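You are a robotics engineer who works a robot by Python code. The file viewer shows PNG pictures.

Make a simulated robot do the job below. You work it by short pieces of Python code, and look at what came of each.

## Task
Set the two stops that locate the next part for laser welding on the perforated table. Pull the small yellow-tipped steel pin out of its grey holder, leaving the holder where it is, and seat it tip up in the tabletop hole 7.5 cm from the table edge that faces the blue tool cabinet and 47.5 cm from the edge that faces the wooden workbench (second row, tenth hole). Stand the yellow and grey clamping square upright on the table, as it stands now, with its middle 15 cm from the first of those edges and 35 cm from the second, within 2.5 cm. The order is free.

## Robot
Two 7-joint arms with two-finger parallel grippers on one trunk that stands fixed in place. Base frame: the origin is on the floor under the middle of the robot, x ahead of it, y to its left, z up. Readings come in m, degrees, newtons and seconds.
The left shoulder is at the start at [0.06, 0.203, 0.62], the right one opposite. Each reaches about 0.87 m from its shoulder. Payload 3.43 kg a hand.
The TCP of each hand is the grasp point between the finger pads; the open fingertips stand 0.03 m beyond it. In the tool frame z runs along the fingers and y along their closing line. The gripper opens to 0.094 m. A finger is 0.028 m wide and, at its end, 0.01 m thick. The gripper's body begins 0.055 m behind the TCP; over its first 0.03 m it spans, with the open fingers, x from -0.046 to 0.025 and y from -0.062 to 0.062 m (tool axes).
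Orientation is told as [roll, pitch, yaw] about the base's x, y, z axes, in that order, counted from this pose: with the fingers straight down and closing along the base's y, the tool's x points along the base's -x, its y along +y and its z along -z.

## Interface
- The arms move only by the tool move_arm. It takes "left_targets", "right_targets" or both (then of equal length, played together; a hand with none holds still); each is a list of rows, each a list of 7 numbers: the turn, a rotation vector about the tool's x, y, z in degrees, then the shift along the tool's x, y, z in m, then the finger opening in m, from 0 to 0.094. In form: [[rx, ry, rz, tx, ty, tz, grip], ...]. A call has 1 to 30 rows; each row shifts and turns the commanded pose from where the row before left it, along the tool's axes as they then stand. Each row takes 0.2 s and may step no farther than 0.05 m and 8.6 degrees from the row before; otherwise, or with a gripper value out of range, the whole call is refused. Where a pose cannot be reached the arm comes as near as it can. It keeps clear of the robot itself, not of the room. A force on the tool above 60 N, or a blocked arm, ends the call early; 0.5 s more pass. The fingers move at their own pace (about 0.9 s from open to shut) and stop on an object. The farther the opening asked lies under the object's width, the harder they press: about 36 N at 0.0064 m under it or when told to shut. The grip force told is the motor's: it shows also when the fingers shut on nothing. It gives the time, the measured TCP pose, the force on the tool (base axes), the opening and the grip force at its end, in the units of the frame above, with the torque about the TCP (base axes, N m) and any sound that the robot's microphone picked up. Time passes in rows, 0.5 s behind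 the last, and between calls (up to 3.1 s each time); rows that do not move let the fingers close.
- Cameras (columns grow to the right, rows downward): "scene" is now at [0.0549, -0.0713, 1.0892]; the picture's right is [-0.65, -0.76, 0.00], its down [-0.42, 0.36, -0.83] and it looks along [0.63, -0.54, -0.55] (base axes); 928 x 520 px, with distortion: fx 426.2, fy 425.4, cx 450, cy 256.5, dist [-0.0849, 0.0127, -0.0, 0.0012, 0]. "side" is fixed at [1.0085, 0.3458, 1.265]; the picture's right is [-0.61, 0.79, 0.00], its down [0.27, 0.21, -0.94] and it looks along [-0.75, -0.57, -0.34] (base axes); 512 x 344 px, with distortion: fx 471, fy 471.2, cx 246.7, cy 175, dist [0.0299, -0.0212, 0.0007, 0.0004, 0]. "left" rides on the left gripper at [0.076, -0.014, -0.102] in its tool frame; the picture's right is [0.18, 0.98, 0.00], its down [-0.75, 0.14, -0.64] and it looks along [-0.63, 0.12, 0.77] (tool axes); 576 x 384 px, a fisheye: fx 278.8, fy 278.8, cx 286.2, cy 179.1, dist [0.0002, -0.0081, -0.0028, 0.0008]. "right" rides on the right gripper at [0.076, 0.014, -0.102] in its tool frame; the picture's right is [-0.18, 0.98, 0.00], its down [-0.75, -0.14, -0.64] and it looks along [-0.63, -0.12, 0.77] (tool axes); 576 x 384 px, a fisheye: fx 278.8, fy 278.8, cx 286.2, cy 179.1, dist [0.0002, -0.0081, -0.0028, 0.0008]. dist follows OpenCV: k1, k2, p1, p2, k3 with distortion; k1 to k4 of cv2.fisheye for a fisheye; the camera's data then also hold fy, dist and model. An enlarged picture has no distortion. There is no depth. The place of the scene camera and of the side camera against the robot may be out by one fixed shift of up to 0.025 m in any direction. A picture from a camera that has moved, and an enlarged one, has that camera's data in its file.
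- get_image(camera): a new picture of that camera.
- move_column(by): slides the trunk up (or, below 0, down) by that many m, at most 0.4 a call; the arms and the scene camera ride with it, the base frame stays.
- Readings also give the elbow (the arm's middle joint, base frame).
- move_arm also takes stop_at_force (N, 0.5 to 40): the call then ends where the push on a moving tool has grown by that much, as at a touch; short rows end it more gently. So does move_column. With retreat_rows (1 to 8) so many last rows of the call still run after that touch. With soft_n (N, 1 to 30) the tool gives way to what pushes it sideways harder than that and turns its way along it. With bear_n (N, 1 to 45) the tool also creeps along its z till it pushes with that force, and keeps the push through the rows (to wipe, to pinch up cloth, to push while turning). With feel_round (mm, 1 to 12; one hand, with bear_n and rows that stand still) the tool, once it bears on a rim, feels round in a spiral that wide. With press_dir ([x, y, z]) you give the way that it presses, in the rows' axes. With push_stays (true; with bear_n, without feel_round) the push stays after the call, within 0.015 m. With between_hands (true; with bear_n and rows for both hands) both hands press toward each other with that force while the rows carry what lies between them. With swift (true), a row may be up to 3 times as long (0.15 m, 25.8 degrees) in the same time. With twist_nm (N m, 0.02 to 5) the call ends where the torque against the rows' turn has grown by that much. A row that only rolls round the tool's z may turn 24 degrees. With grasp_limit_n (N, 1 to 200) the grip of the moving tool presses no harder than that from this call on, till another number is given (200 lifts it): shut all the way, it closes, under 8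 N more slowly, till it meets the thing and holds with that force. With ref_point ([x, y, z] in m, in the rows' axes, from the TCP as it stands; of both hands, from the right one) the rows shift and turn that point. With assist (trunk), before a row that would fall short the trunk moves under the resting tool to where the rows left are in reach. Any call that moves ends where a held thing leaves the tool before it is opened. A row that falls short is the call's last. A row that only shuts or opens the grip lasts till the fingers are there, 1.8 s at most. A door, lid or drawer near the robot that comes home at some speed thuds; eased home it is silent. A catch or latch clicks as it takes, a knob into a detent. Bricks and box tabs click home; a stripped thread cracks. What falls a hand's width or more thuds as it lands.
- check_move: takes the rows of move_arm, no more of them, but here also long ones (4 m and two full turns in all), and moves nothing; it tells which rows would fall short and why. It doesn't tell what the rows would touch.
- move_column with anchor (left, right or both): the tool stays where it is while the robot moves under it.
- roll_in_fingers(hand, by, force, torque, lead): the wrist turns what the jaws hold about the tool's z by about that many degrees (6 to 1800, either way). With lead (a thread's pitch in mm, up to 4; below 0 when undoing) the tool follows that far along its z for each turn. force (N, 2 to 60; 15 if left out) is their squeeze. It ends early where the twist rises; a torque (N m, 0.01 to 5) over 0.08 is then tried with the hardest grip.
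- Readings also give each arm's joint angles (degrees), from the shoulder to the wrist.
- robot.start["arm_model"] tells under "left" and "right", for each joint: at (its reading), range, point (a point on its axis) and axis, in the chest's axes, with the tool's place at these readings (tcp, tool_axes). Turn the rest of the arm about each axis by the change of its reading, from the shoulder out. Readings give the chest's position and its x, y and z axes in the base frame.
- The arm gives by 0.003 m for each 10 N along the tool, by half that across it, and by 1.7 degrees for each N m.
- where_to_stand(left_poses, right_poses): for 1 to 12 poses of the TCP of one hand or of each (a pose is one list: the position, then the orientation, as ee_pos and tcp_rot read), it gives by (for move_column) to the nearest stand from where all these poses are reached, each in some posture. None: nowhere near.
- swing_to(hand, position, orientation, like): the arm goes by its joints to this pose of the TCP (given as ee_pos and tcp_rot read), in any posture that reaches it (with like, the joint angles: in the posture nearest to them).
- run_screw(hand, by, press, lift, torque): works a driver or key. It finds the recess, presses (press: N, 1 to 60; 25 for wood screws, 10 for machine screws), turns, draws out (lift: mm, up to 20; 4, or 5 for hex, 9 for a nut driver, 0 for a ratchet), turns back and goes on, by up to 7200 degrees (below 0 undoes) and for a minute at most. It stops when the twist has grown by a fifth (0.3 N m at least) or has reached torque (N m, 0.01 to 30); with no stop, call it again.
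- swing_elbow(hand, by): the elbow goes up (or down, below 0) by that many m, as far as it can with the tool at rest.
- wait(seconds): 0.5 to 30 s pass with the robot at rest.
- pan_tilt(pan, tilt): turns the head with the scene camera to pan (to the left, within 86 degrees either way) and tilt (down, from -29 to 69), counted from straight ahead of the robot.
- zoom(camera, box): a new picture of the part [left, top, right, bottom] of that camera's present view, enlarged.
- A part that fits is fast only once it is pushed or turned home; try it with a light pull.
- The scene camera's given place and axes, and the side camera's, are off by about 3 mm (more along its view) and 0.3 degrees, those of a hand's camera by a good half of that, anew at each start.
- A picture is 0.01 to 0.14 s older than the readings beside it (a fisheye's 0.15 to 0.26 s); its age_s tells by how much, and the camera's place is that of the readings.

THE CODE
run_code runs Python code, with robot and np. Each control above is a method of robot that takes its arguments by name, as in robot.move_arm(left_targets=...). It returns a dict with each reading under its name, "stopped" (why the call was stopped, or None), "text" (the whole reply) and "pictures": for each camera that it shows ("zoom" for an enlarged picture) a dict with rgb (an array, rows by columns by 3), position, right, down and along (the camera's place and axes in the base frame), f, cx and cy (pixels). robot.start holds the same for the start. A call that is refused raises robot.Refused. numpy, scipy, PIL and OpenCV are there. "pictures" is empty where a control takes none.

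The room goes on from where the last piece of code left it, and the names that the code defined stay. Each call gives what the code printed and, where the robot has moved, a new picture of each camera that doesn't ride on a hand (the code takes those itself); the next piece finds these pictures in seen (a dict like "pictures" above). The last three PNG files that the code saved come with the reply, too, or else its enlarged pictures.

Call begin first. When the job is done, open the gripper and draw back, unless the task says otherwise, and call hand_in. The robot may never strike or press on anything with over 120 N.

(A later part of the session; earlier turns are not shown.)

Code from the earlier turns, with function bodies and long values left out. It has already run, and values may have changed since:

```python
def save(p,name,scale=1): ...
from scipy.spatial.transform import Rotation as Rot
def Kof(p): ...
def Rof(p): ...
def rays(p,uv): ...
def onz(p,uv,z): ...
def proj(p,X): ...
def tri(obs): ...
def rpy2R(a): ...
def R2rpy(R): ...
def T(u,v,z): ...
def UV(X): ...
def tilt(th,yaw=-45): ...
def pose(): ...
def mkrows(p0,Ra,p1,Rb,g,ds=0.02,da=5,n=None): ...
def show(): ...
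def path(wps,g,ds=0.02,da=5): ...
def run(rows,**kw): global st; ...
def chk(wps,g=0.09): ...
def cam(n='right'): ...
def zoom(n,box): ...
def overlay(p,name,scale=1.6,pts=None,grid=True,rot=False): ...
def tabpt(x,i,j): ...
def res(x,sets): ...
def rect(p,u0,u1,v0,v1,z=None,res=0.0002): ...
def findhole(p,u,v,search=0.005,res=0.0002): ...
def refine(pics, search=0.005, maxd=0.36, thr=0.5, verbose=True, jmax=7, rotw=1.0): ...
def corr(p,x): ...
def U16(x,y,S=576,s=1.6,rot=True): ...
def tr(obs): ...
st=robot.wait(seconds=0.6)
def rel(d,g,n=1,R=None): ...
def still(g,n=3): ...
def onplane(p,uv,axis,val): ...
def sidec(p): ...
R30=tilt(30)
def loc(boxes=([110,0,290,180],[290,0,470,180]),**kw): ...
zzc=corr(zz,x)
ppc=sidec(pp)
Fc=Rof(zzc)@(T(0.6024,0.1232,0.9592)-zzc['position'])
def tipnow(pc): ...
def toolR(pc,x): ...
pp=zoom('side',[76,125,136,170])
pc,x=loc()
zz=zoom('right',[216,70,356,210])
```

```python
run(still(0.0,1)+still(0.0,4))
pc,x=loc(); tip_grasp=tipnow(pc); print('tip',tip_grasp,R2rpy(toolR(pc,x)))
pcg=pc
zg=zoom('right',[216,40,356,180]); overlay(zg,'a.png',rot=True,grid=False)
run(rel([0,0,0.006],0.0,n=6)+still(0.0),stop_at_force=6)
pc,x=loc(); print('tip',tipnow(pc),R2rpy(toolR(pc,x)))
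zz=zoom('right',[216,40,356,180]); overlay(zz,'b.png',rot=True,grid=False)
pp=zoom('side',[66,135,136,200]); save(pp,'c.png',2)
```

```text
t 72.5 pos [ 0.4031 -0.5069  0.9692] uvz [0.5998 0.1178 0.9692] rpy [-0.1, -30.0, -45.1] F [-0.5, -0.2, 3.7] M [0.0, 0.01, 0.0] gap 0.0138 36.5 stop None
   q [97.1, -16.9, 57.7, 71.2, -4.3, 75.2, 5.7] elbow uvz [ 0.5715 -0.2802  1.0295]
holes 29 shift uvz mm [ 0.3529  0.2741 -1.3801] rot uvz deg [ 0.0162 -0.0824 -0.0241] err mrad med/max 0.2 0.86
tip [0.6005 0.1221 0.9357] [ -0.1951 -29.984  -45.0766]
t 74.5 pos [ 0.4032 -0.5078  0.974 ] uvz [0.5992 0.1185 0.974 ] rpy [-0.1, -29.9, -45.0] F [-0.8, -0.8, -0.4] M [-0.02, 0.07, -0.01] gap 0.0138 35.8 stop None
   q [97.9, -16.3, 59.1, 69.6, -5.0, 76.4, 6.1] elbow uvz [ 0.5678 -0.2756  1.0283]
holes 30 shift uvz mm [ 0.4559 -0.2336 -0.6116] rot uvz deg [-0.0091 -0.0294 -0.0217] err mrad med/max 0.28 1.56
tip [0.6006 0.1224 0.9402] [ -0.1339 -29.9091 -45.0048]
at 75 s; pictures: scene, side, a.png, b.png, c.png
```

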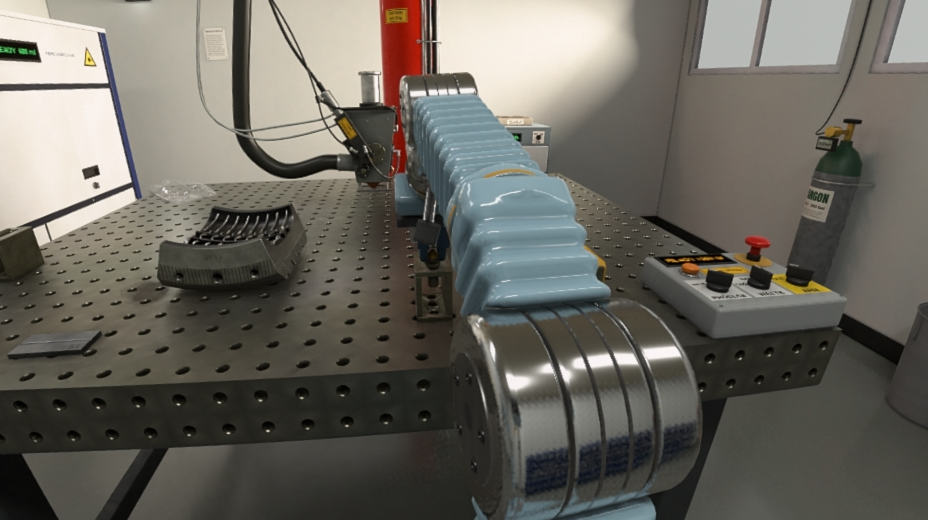

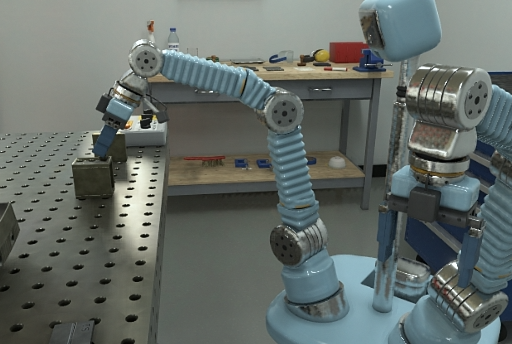

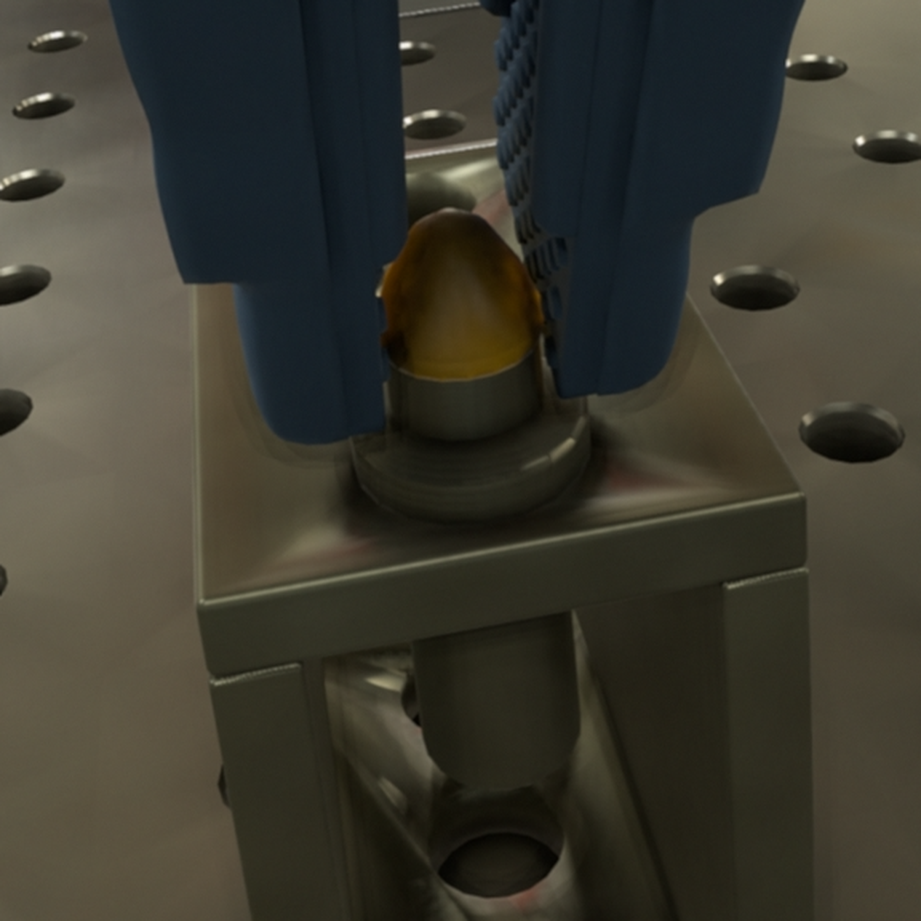

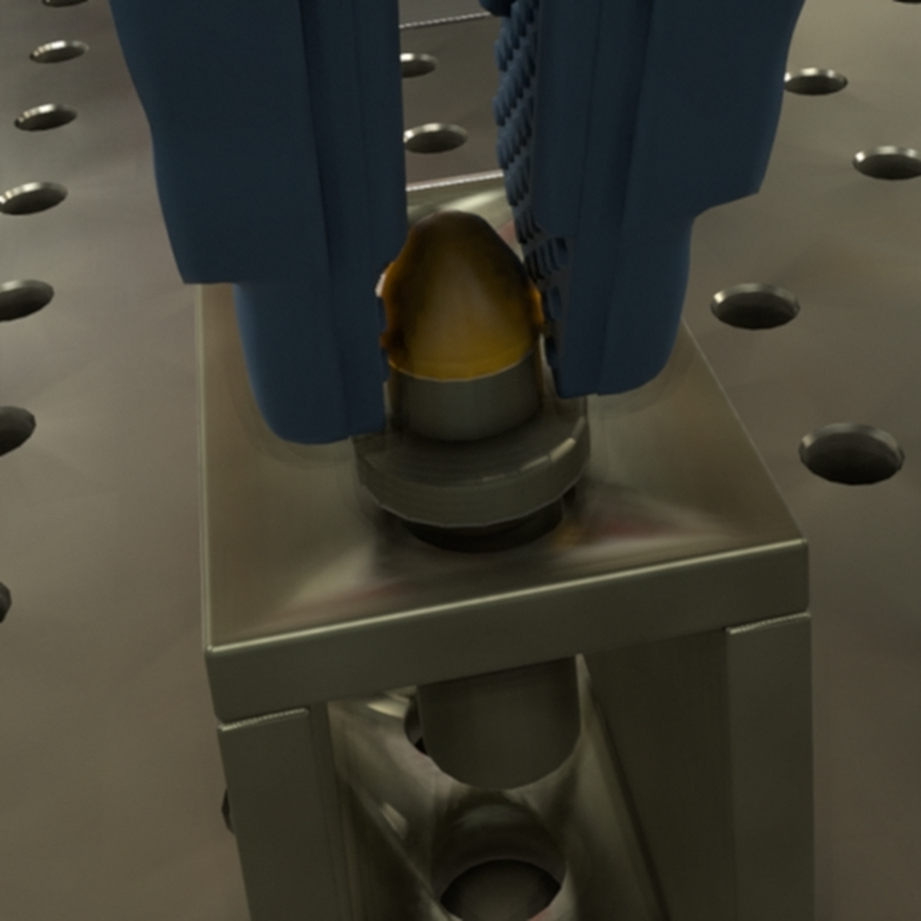

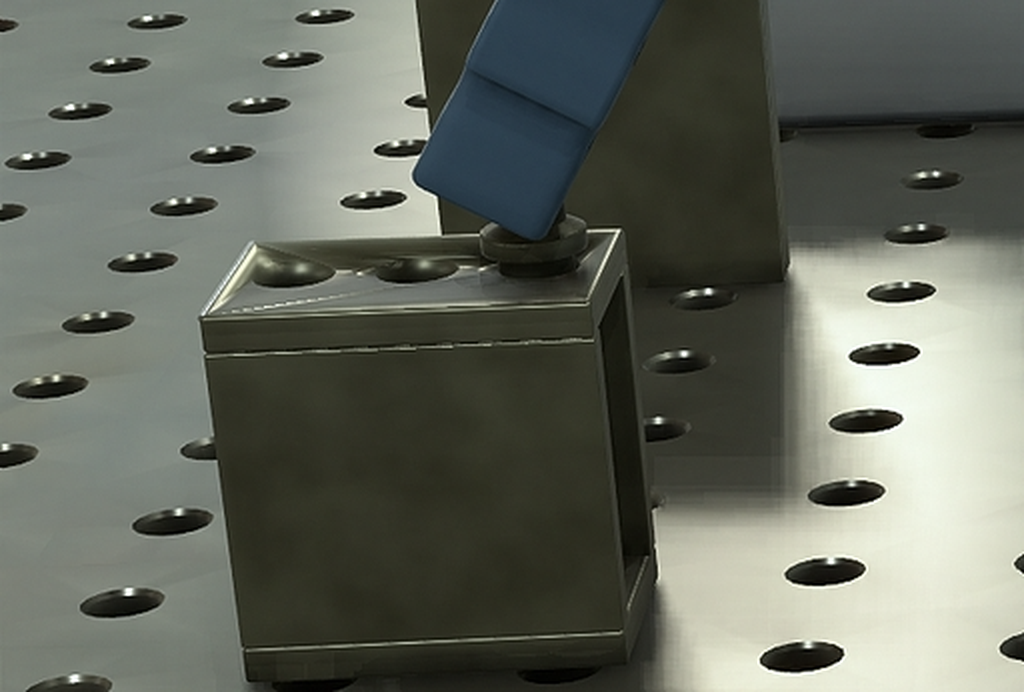

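```python
run(rel([-0.0003,0,0.015],0.0,n=12)+still(0.0),stop_at_force=5)
pc,x=loc(); t=tipnow(pc); print('tip',t,R2rpy(toolR(pc,x)))
if not st['stopped']:
    run(rel([np.clip(0.6003-t[0],-.001,.001),np.clip(0.1223-t[1],-.001,.001),0.006],0.0,n=5)+rel([0,0,0.022],0.0,n=15)+still(0.0),stop_at_force=5)
pc,x=loc(); t=tipnow(pc); print('tip',t,R2rpy(toolR(pc,x)))
zz=zoom('right',[216,40,356,180]); overlay(zz,'b.png',rot=True,grid=False)
pp=zoom('side',[66,125,136,200]); save(pp,'c.png',2)
```

```text
t 77.7 pos [ 0.4036 -0.508   0.9893] uvz [0.5994 0.1189 0.9893] rpy [0.0, -30.0, -45.0] F [-0.4, 0.1, -1.5] M [0.01, 0.05, -0.02] gap 0.0138 35.5 stop None
   q [101.6, -15.7, 62.8, 65.1, -5.0, 79.7, 5.9] elbow uvz [ 0.57   -0.2722  1.0277]
holes 29 shift uvz mm [ 0.6914  0.8208 -2.0598] rot uvz deg [-0.0528 -0.1306  0.0569] err mrad med/max 0.26 0.87
tip [0.6005 0.1222 0.9558] [ -0.151  -30.0527 -44.8675]
t 82.5 pos [ 0.4028 -0.5088  1.0175] uvz [0.5982 0.1189 1.0175] rpy [0.0, -30.0, -45.0] F [0.2, -0.2, -1.2] M [0.0, -0.02, -0.02] gap 0.0138 36.1 stop None
   q [110.3, -13.1, 74.2, 55.7, -8.0, 86.3, 7.0] elbow uvz [ 0.5647 -0.2534  1.0247]
holes 28 shift uvz mm [ 0.6347  1.5188 -1.0066] rot uvz deg [-0.0402 -0.0309 -0.0163] err mrad med/max 0.26 0.84
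tip [0.6002 0.122  0.9832] [ -0.0357 -30.0402 -44.9984]
at 83 s; pictures: scene, side, b.png, c.png
```

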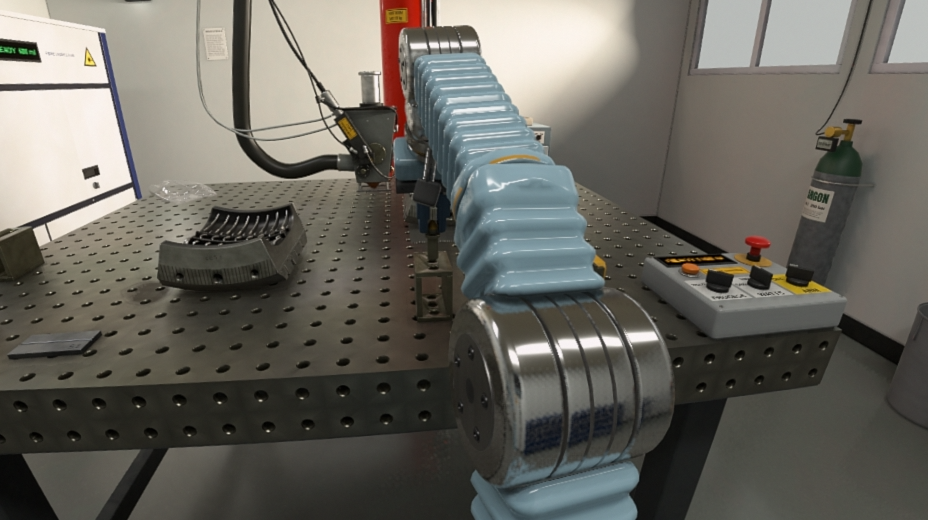

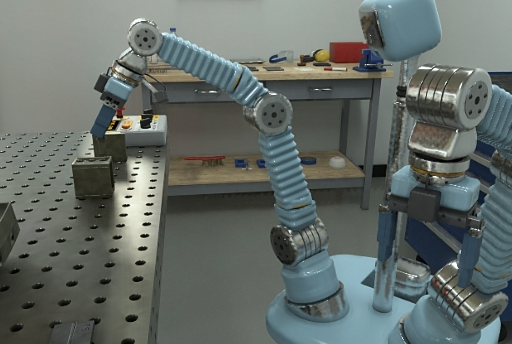

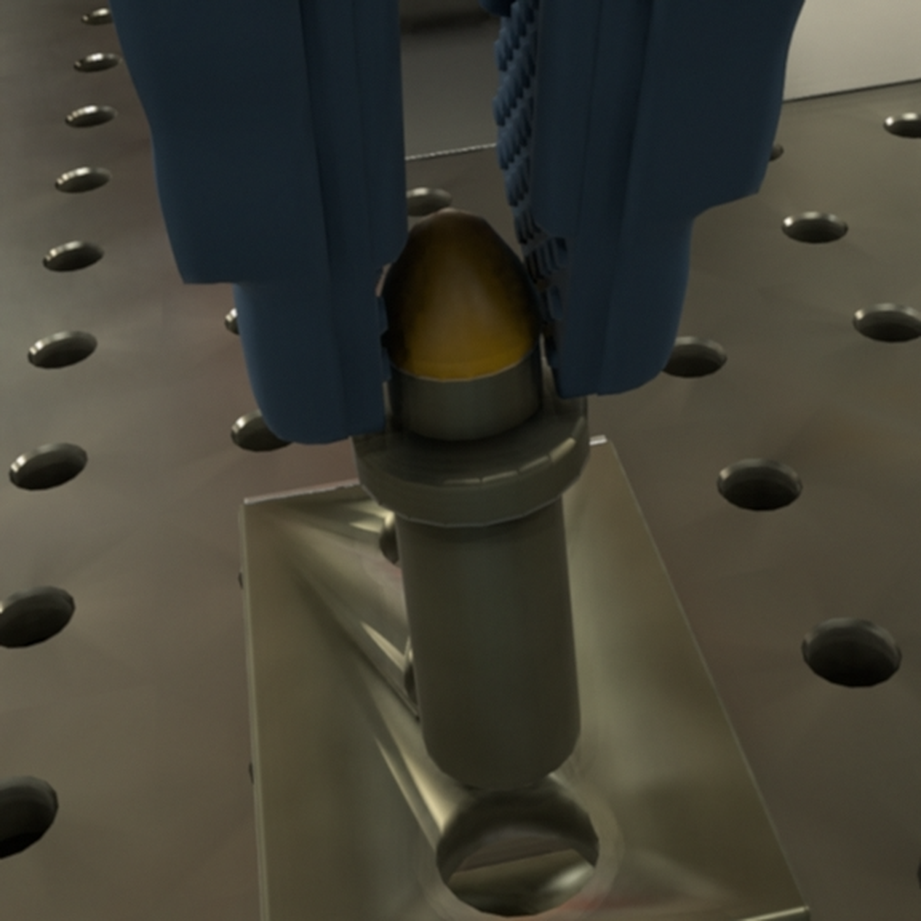

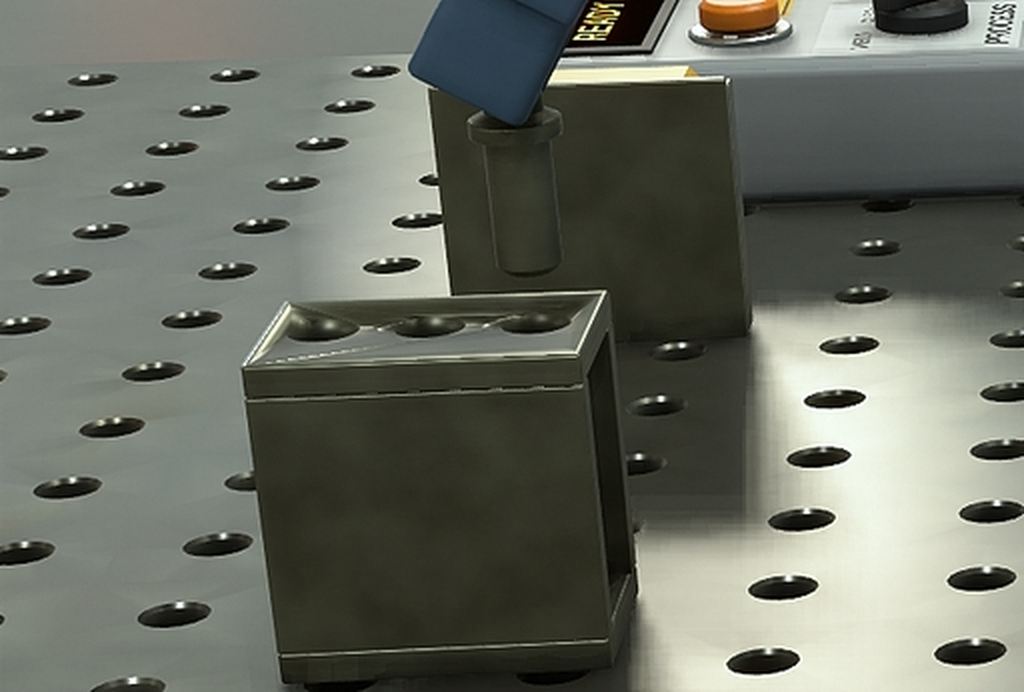

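```python
print(onplane(sidec(pp),np.array([[484,152],[553,148],[495,258],[563,254],[530,275]])/2-.25,'u',0.600))
run(path([(T(0.54,0.08,1.017),R30),(T(0.4735,0.069,0.99),R30),(T(0.4735,0.069,0.932),R30)],0.0,ds=0.008)+still(0.0))
pc,x=loc(); t=tipnow(pc); print('tip',t,R2rpy(toolR(pc,x)))
zz=zoom('right',[216,30,356,170]); overlay(corr(zz,x),'b.png',rot=True)
q=proj(sidec(cam('side')),T(0.475,0.075,0.87))[0]; print(q)
sbox=[q[0]-35,q[1]-26,q[0]+35,q[1]+22]
pp=zoom('side',sbox); overlay(sidec(pp),'c.png',2)
```

```text
[[0.6    0.1323 0.9732]
 [0.6    0.1162 0.9736]
 [0.6    0.1324 0.9467]
 [0.6    0.1164 0.9471]
 [0.6    0.1247 0.9421]]
t 88.6 pos [ 0.2795 -0.5608  0.9321] uvz [0.4743 0.0685 0.9321] rpy [0.0, -30.0, -45.0] F [0.5, -0.5, -0.3] M [-0.01, -0.02, -0.02] gap 0.0138 36.4 stop None
   q [83.9, -24.0, 22.0, 87.4, 8.7, 68.5, -18.5] elbow uvz [ 0.5657 -0.3336  1.0354]
holes 22 shift uvz mm [ 0.6782  1.38   -1.6263] rot uvz deg [-0.0881 -0.1241  0.157 ] err mrad med/max 0.47 1.04
tip [0.4758 0.0717 0.8977] [ -0.1436 -30.0879 -44.7711]
[133.6148 166.702 ]
at 89 s; pictures: scene, side, b.png, c.png
```

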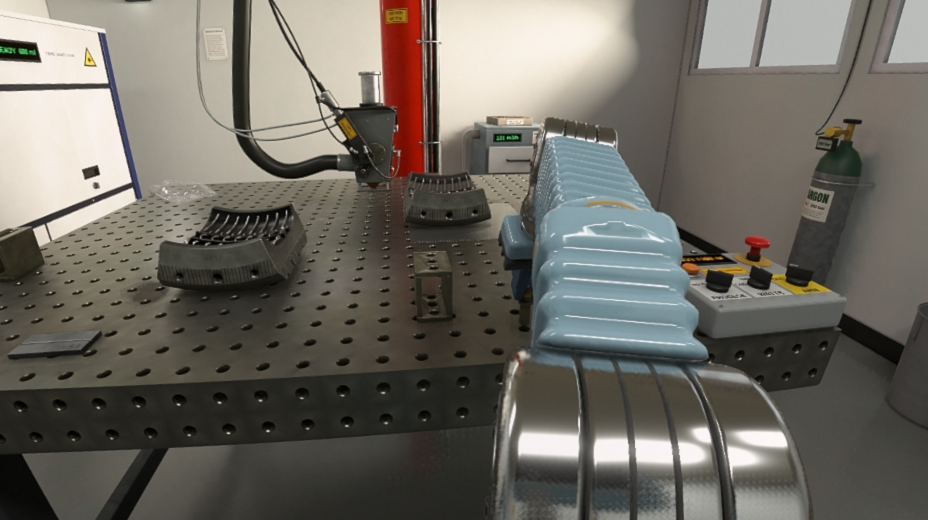

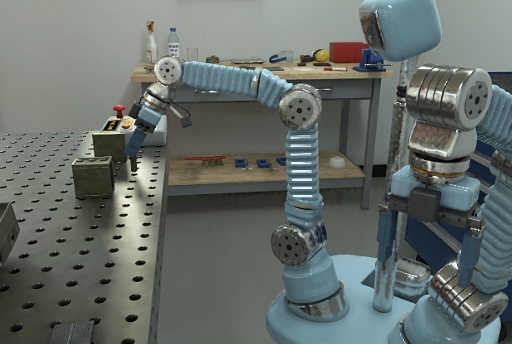

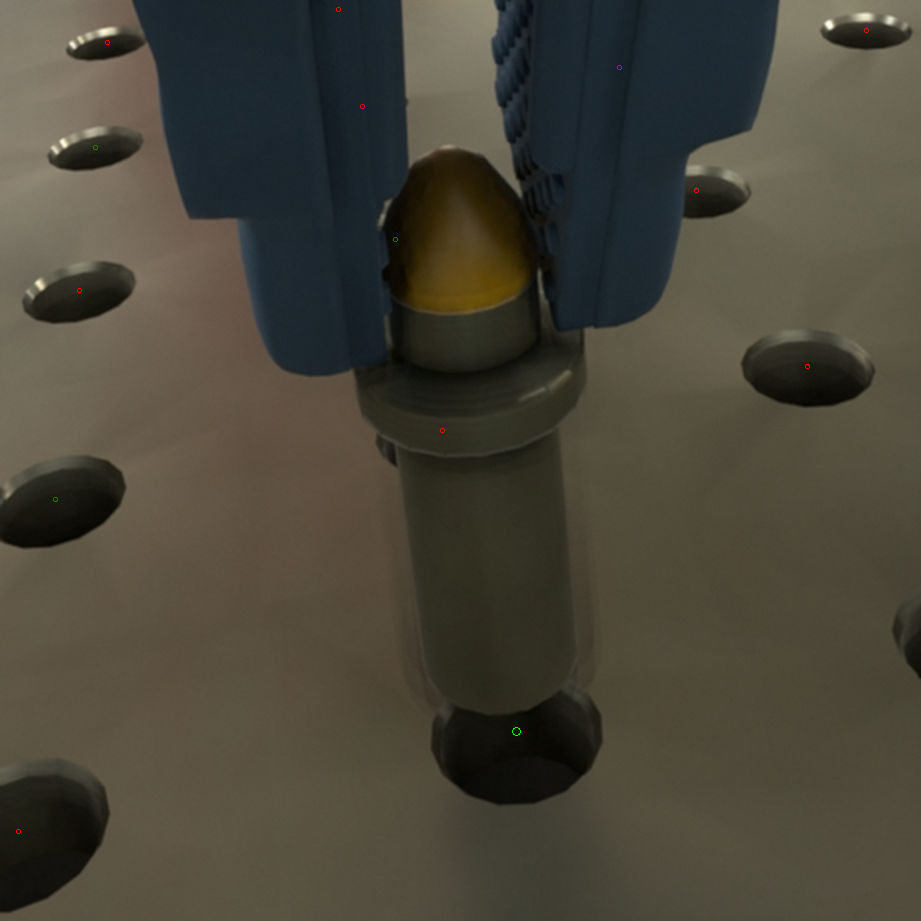

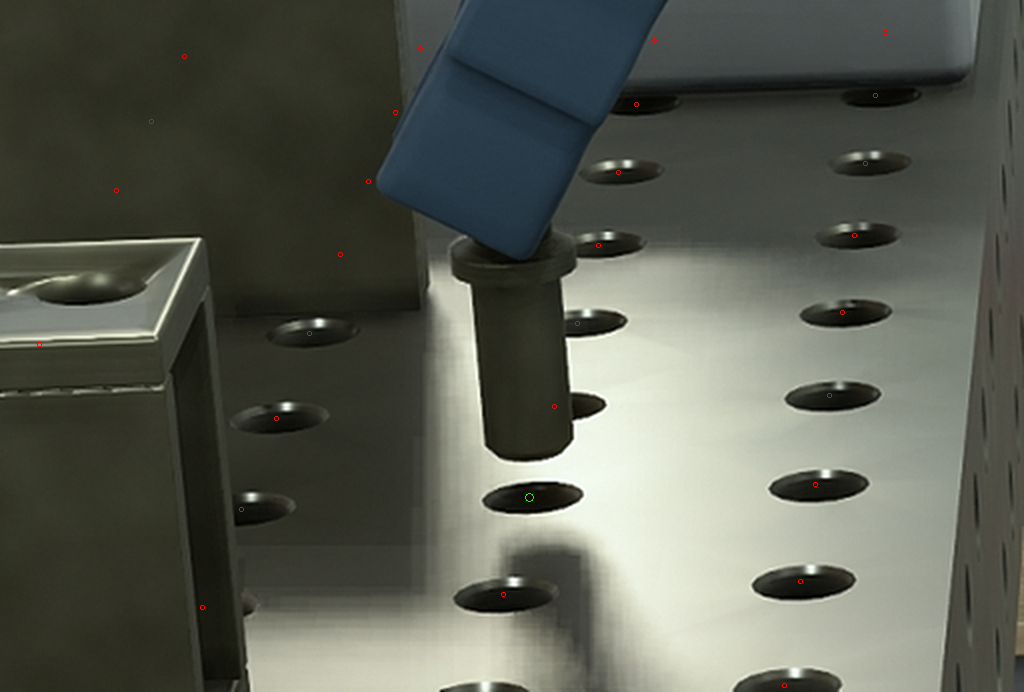

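```python
run(rel([-0.0005,0.0003,-0.007],0.0,n=5)+still(0.0),stop_at_force=4)
pc,x=loc(); t=tipnow(pc); print('tip',t,R2rpy(toolR(pc,x)))
zz=zoom('right',[216,30,356,170]); overlay(corr(zz,x),'b.png',rot=True)
pp=zoom('side',sbox); save(pp,'c.png',2)
```

```text
t 90.4 pos [ 0.278  -0.5603  0.9253] uvz [0.4736 0.0671 0.9253] rpy [0.0, -30.0, -45.0] F [0.6, -0.8, -0.8] M [-0.02, -0.02, -0.02] gap 0.0138 36.4 stop None
   q [83.7, -24.2, 21.8, 88.8, 8.8, 67.4, -18.7] elbow uvz [ 0.5668 -0.3357  1.0358]
holes 22 shift uvz mm [ 1.6973  0.4885 -0.1788] rot uvz deg [ 0.0041 -0.0261 -0.0539] err mrad med/max 0.44 1.13
tip [0.4756 0.0716 0.8918] [ -0.0301 -29.9959 -45.0389]
at 90 s; pictures: scene, side, b.png, c.png
```

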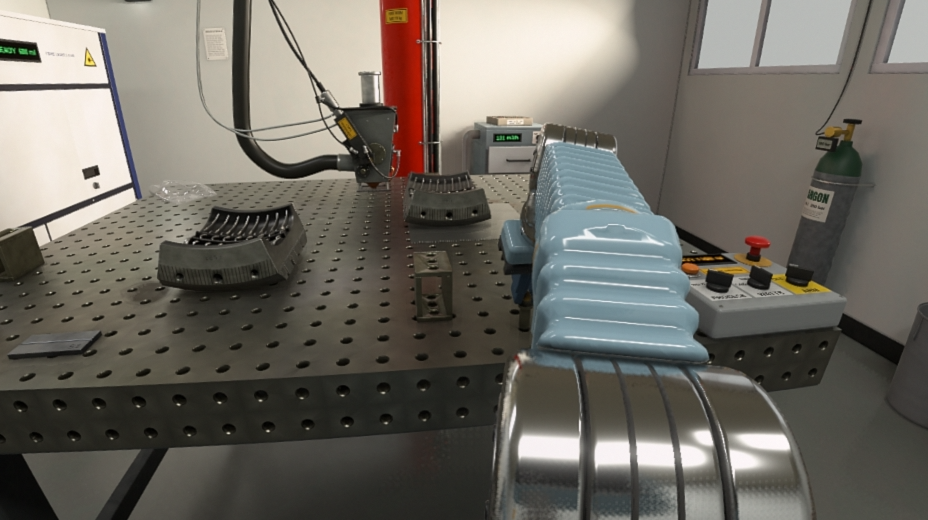

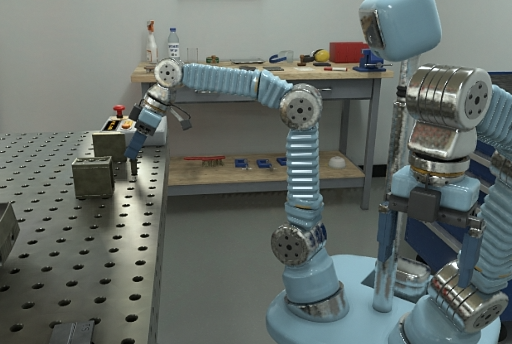

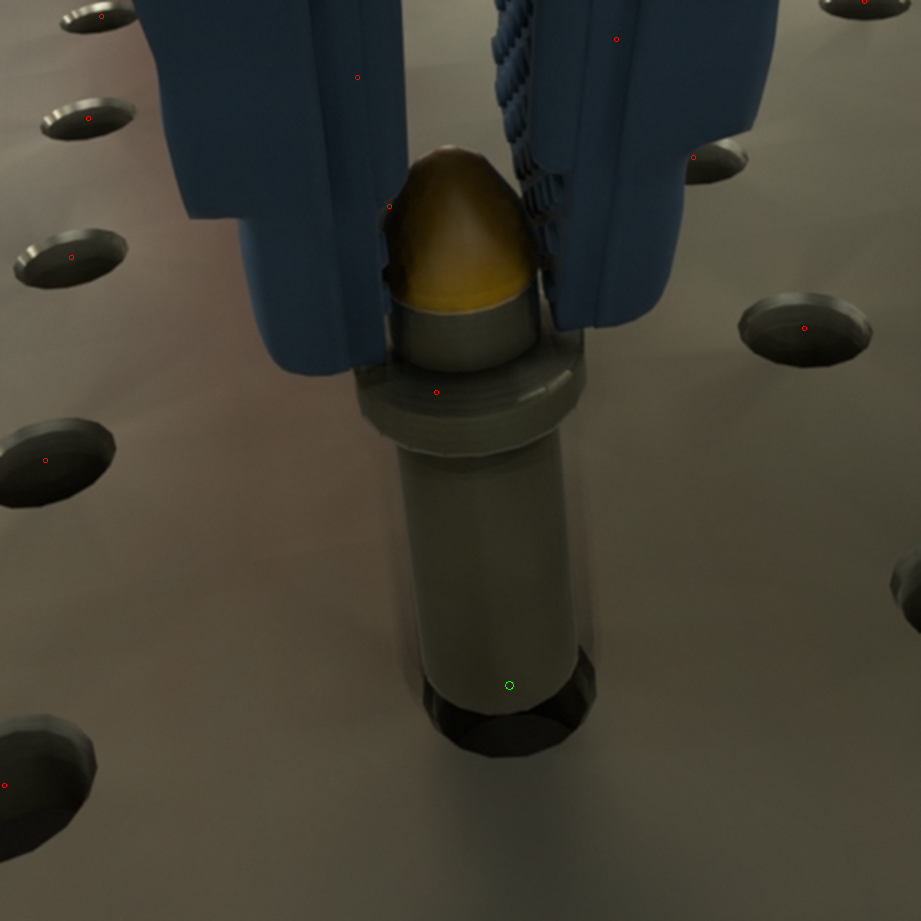

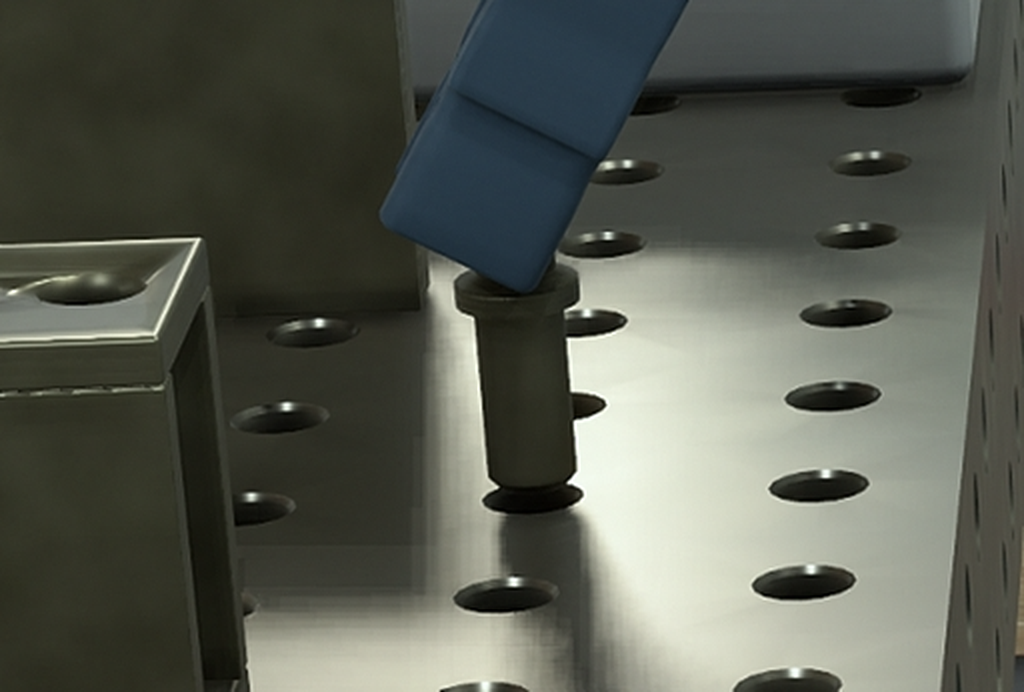

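```python
run(rel([-0.0003,0.0004,-0.002],0.0,n=2)+rel([0,0,-0.012],0.0,n=14)+still(0.0),stop_at_force=5)
pc,x=loc(); t=tipnow(pc); print('tip',t,R2rpy(toolR(pc,x)))
zz=zoom('right',[216,30,356,170]); overlay(corr(zz,x),'b.png',rot=True)
pp=zoom('side',sbox); save(pp,'c.png',2)
```

```text
t 94.4 pos [ 0.2783 -0.5616  0.9123] uvz [0.4729 0.0682 0.9123] rpy [0.0, -30.0, -45.0] F [-0.3, 0.2, -1.6] M [0.0, -0.03, 0.0] gap 0.0138 36.0 stop None
   q [83.2, -24.5, 21.3, 91.7, 8.9, 64.9, -19.1] elbow uvz [ 0.5661 -0.3359  1.0348]
holes 17 shift uvz mm [ 1.7406 -0.728  -0.2159] rot uvz deg [-0.0317 -0.1415  0.0081] err mrad med/max 0.51 1.62
tip [0.4749 0.0717 0.878 ] [ -0.1634 -30.0316 -44.9102]
at 94 s; pictures: scene, side, b.png, c.png
```

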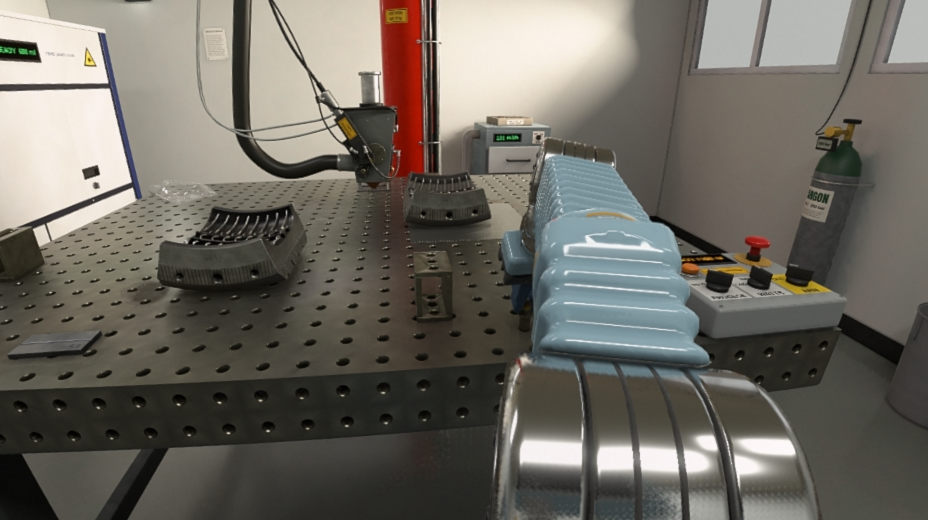

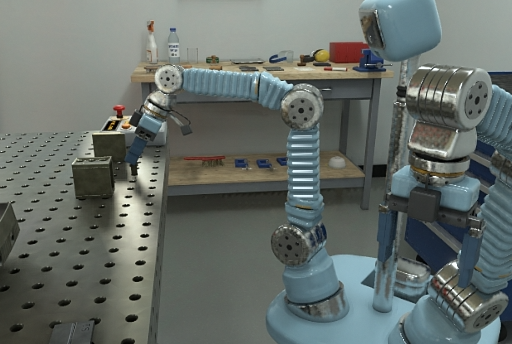

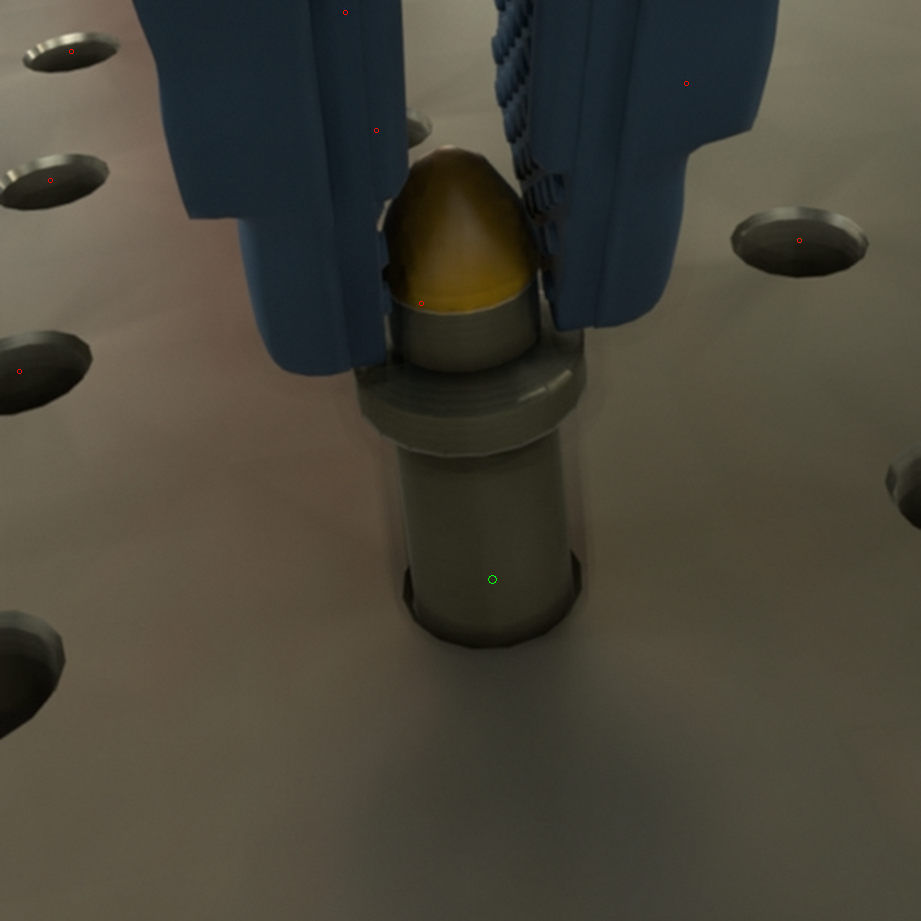

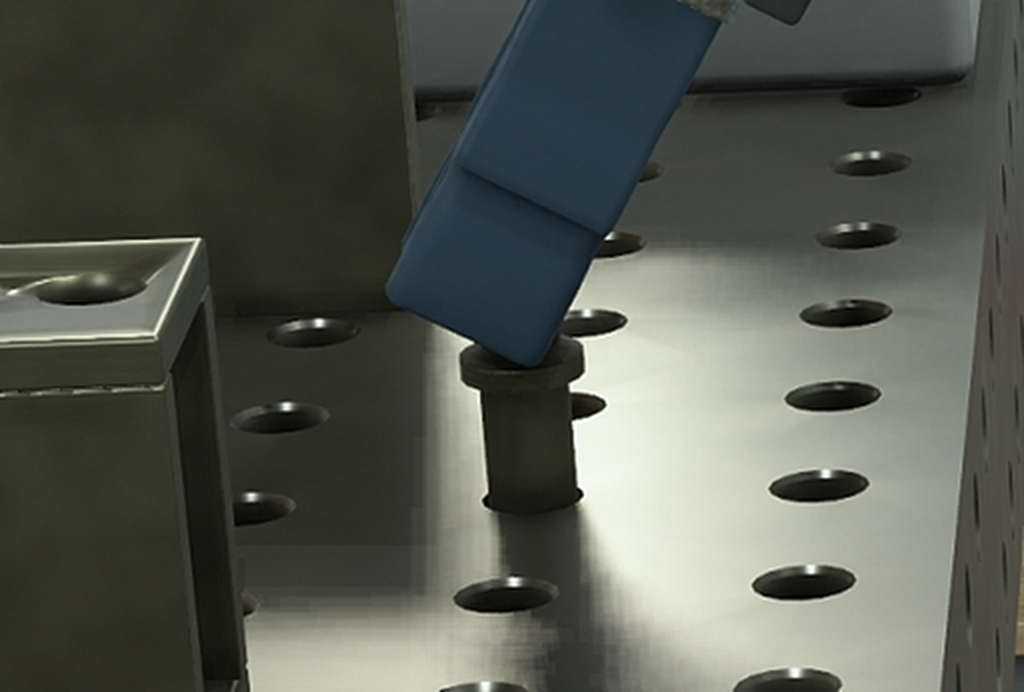

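```python
run(rel([0.0002,0,-0.018],0.0,n=15)+rel([0,0,-0.008],0.0,n=12)+still(0.0),stop_at_force=7)
pc,x=loc(); t=tipnow(pc); print('tip',t,R2rpy(toolR(pc,x)))
zz=zoom('right',[216,50,356,190]); overlay(corr(zz,x),'b.png',rot=True)
pp=zoom('side',sbox); save(pp,'c.png',2)
```

```text
t 100.6 pos [ 0.2782 -0.5605  0.8879] uvz [0.4736 0.0674 0.8879] rpy [-0.2, -30.1, -45.1] F [-1.2, -1.9, 3.5] M [-0.02, 0.0, 0.01] gap 0.0138 35.7 stop None
   q [83.9, -25.3, 21.5, 96.5, 10.0, 60.7, -20.5] elbow uvz [ 0.5727 -0.337   1.0323]
holes 11 shift uvz mm [ 0.0986 -0.656   0.3537] rot uvz deg [ 0.0417 -0.0548 -0.0349] err mrad med/max 0.29 0.79
tip [0.4754 0.0717 0.8548] [ -0.2634 -30.0584 -45.1031]
at 101 s; pictures: scene, side, b.png, c.png
```

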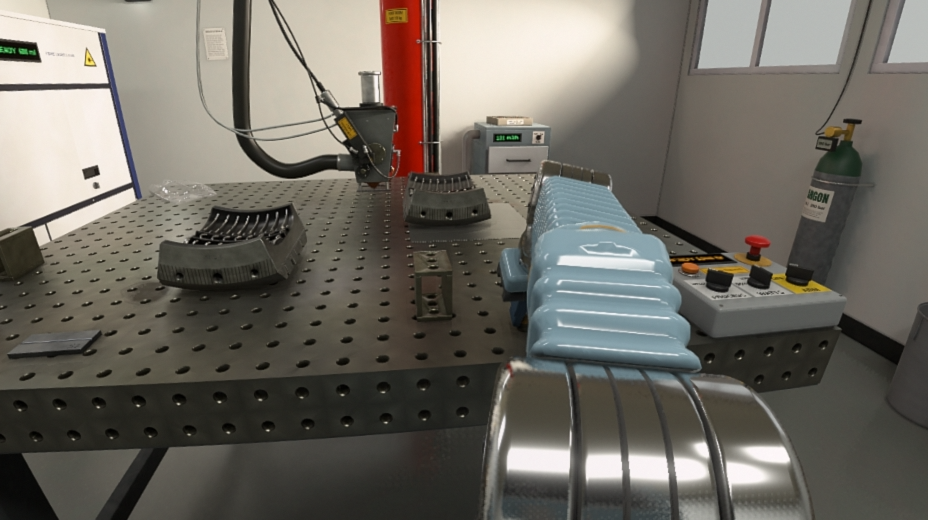

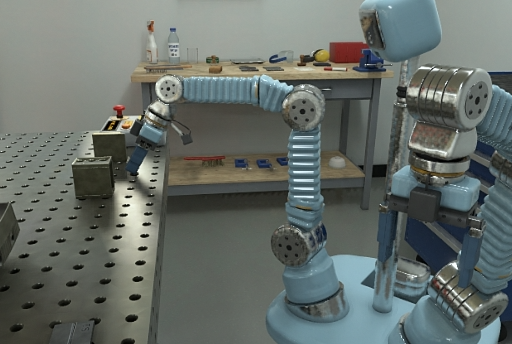

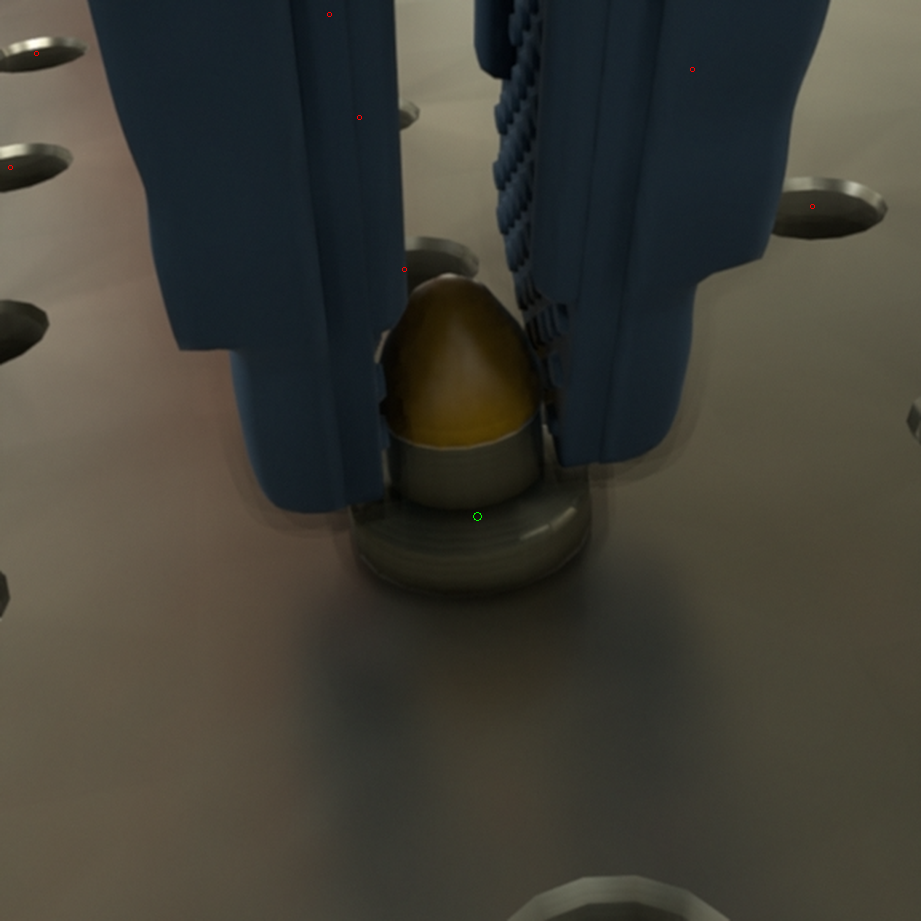

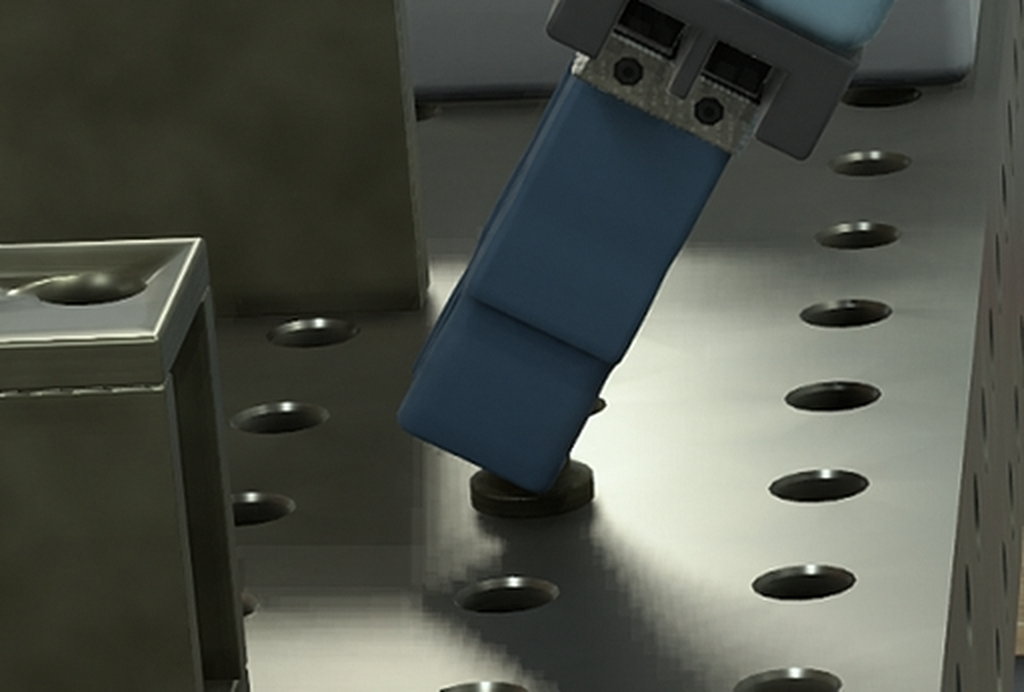

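```python
run(rel([0,0,0.0012],0.0)+still(0.0,2))
run(still(0.04,1)+still(0.04,3))
run(rel([0,0,0.04],0.04,n=8))
run(path([(T(0.475,0.02,0.96),R30)],0.094,ds=0.01)+still(0.094))
pc,x=loc(boxes=([110,0,290,180],[290,0,470,180]))
zf=zoom('right',[130,0,420,200]); overlay(corr(zf,x),'a.png',rot=True)
run(path([(T(0.55,-0.06,0.99),R30),(T(0.85,-0.10,0.99),R30)],0.094,ds=0.02))
robot.pan_tilt(pan=-66,tilt=26)
sc=cam('scene'); 
zf2=zoom('scene',[290,150,730,397]); save(zf2,'b.png',1.5)
zf3=zoom('side',[66,115,176,197]); save(zf3,'c.png',2)
```

```text
t 101.4 pos [ 0.2779 -0.5613  0.888 ] uvz [0.4728 0.0677 0.888 ] rpy [-0.1, -29.9, -45.1] F [-0.5, 0.7, 0.6] M [0.04, 0.02, 0.0] gap 0.0138 35.7 stop None
   q [83.9, -25.1, 21.4, 96.2, 10.0, 60.9, -20.5] elbow uvz [ 0.5691 -0.3343  1.0368]
t 102.5 pos [ 0.2779 -0.5613  0.8875] uvz [0.4728 0.0677 0.8875] rpy [-0.1, -29.9, -45.1] F [-0.1, -0.1, -0.8] M [0.0, -0.01, -0.03] gap 0.0393 0.1 stop None
   q [83.9, -25.1, 21.4, 96.5, 10.0, 60.7, -20.5] elbow uvz [ 0.5691 -0.3343  1.0368]
t 104.5 pos [ 0.2781 -0.5606  0.9276] uvz [0.4734 0.0674 0.9276] rpy [-0.2, -30.0, -45.1] F [0.1, -0.6, 1.4] M [-0.01, 0.0, 0.03] gap 0.0393 0.0 stop None
   q [83.7, -23.9, 21.8, 88.0, 8.7, 67.9, -18.6] elbow uvz [ 0.5673 -0.3348  1.0357]
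t 106.4 pos [ 0.2471 -0.5268  0.9595] uvz [0.4754 0.0215 0.9595] rpy [0.4, -29.9, -45.2] F [-0.4, 0.6, -0.8] M [0.01, 0.02, -0.02] gap 0.0934 0.0 stop None
   q [82.0, -29.8, 16.4, 87.8, 11.3, 74.6, -21.4] elbow uvz [ 0.5833 -0.3633  1.0344]
holes 35 shift uvz mm [ 1.2963  0.4146 -0.5264] rot uvz deg [-0.1071 -0.0905  0.0376] err mrad med/max 0.39 1.05
t 111.9 pos [ 0.4252 -0.1767  0.9876] uvz [ 0.8489 -0.1001  0.9876] rpy [-0.4, -30.0, -45.0] F [0.1, 0.3, -0.2] M [-0.01, -0.02, 0.01] gap 0.0934 0.0 stop None
   q [96.2, -58.4, 52.2, 75.0, 28.5, 94.1, 15.2] elbow uvz [ 0.7501 -0.4336  0.9729]
at 113 s; pictures: scene, side, a.png, b.png, c.png
```

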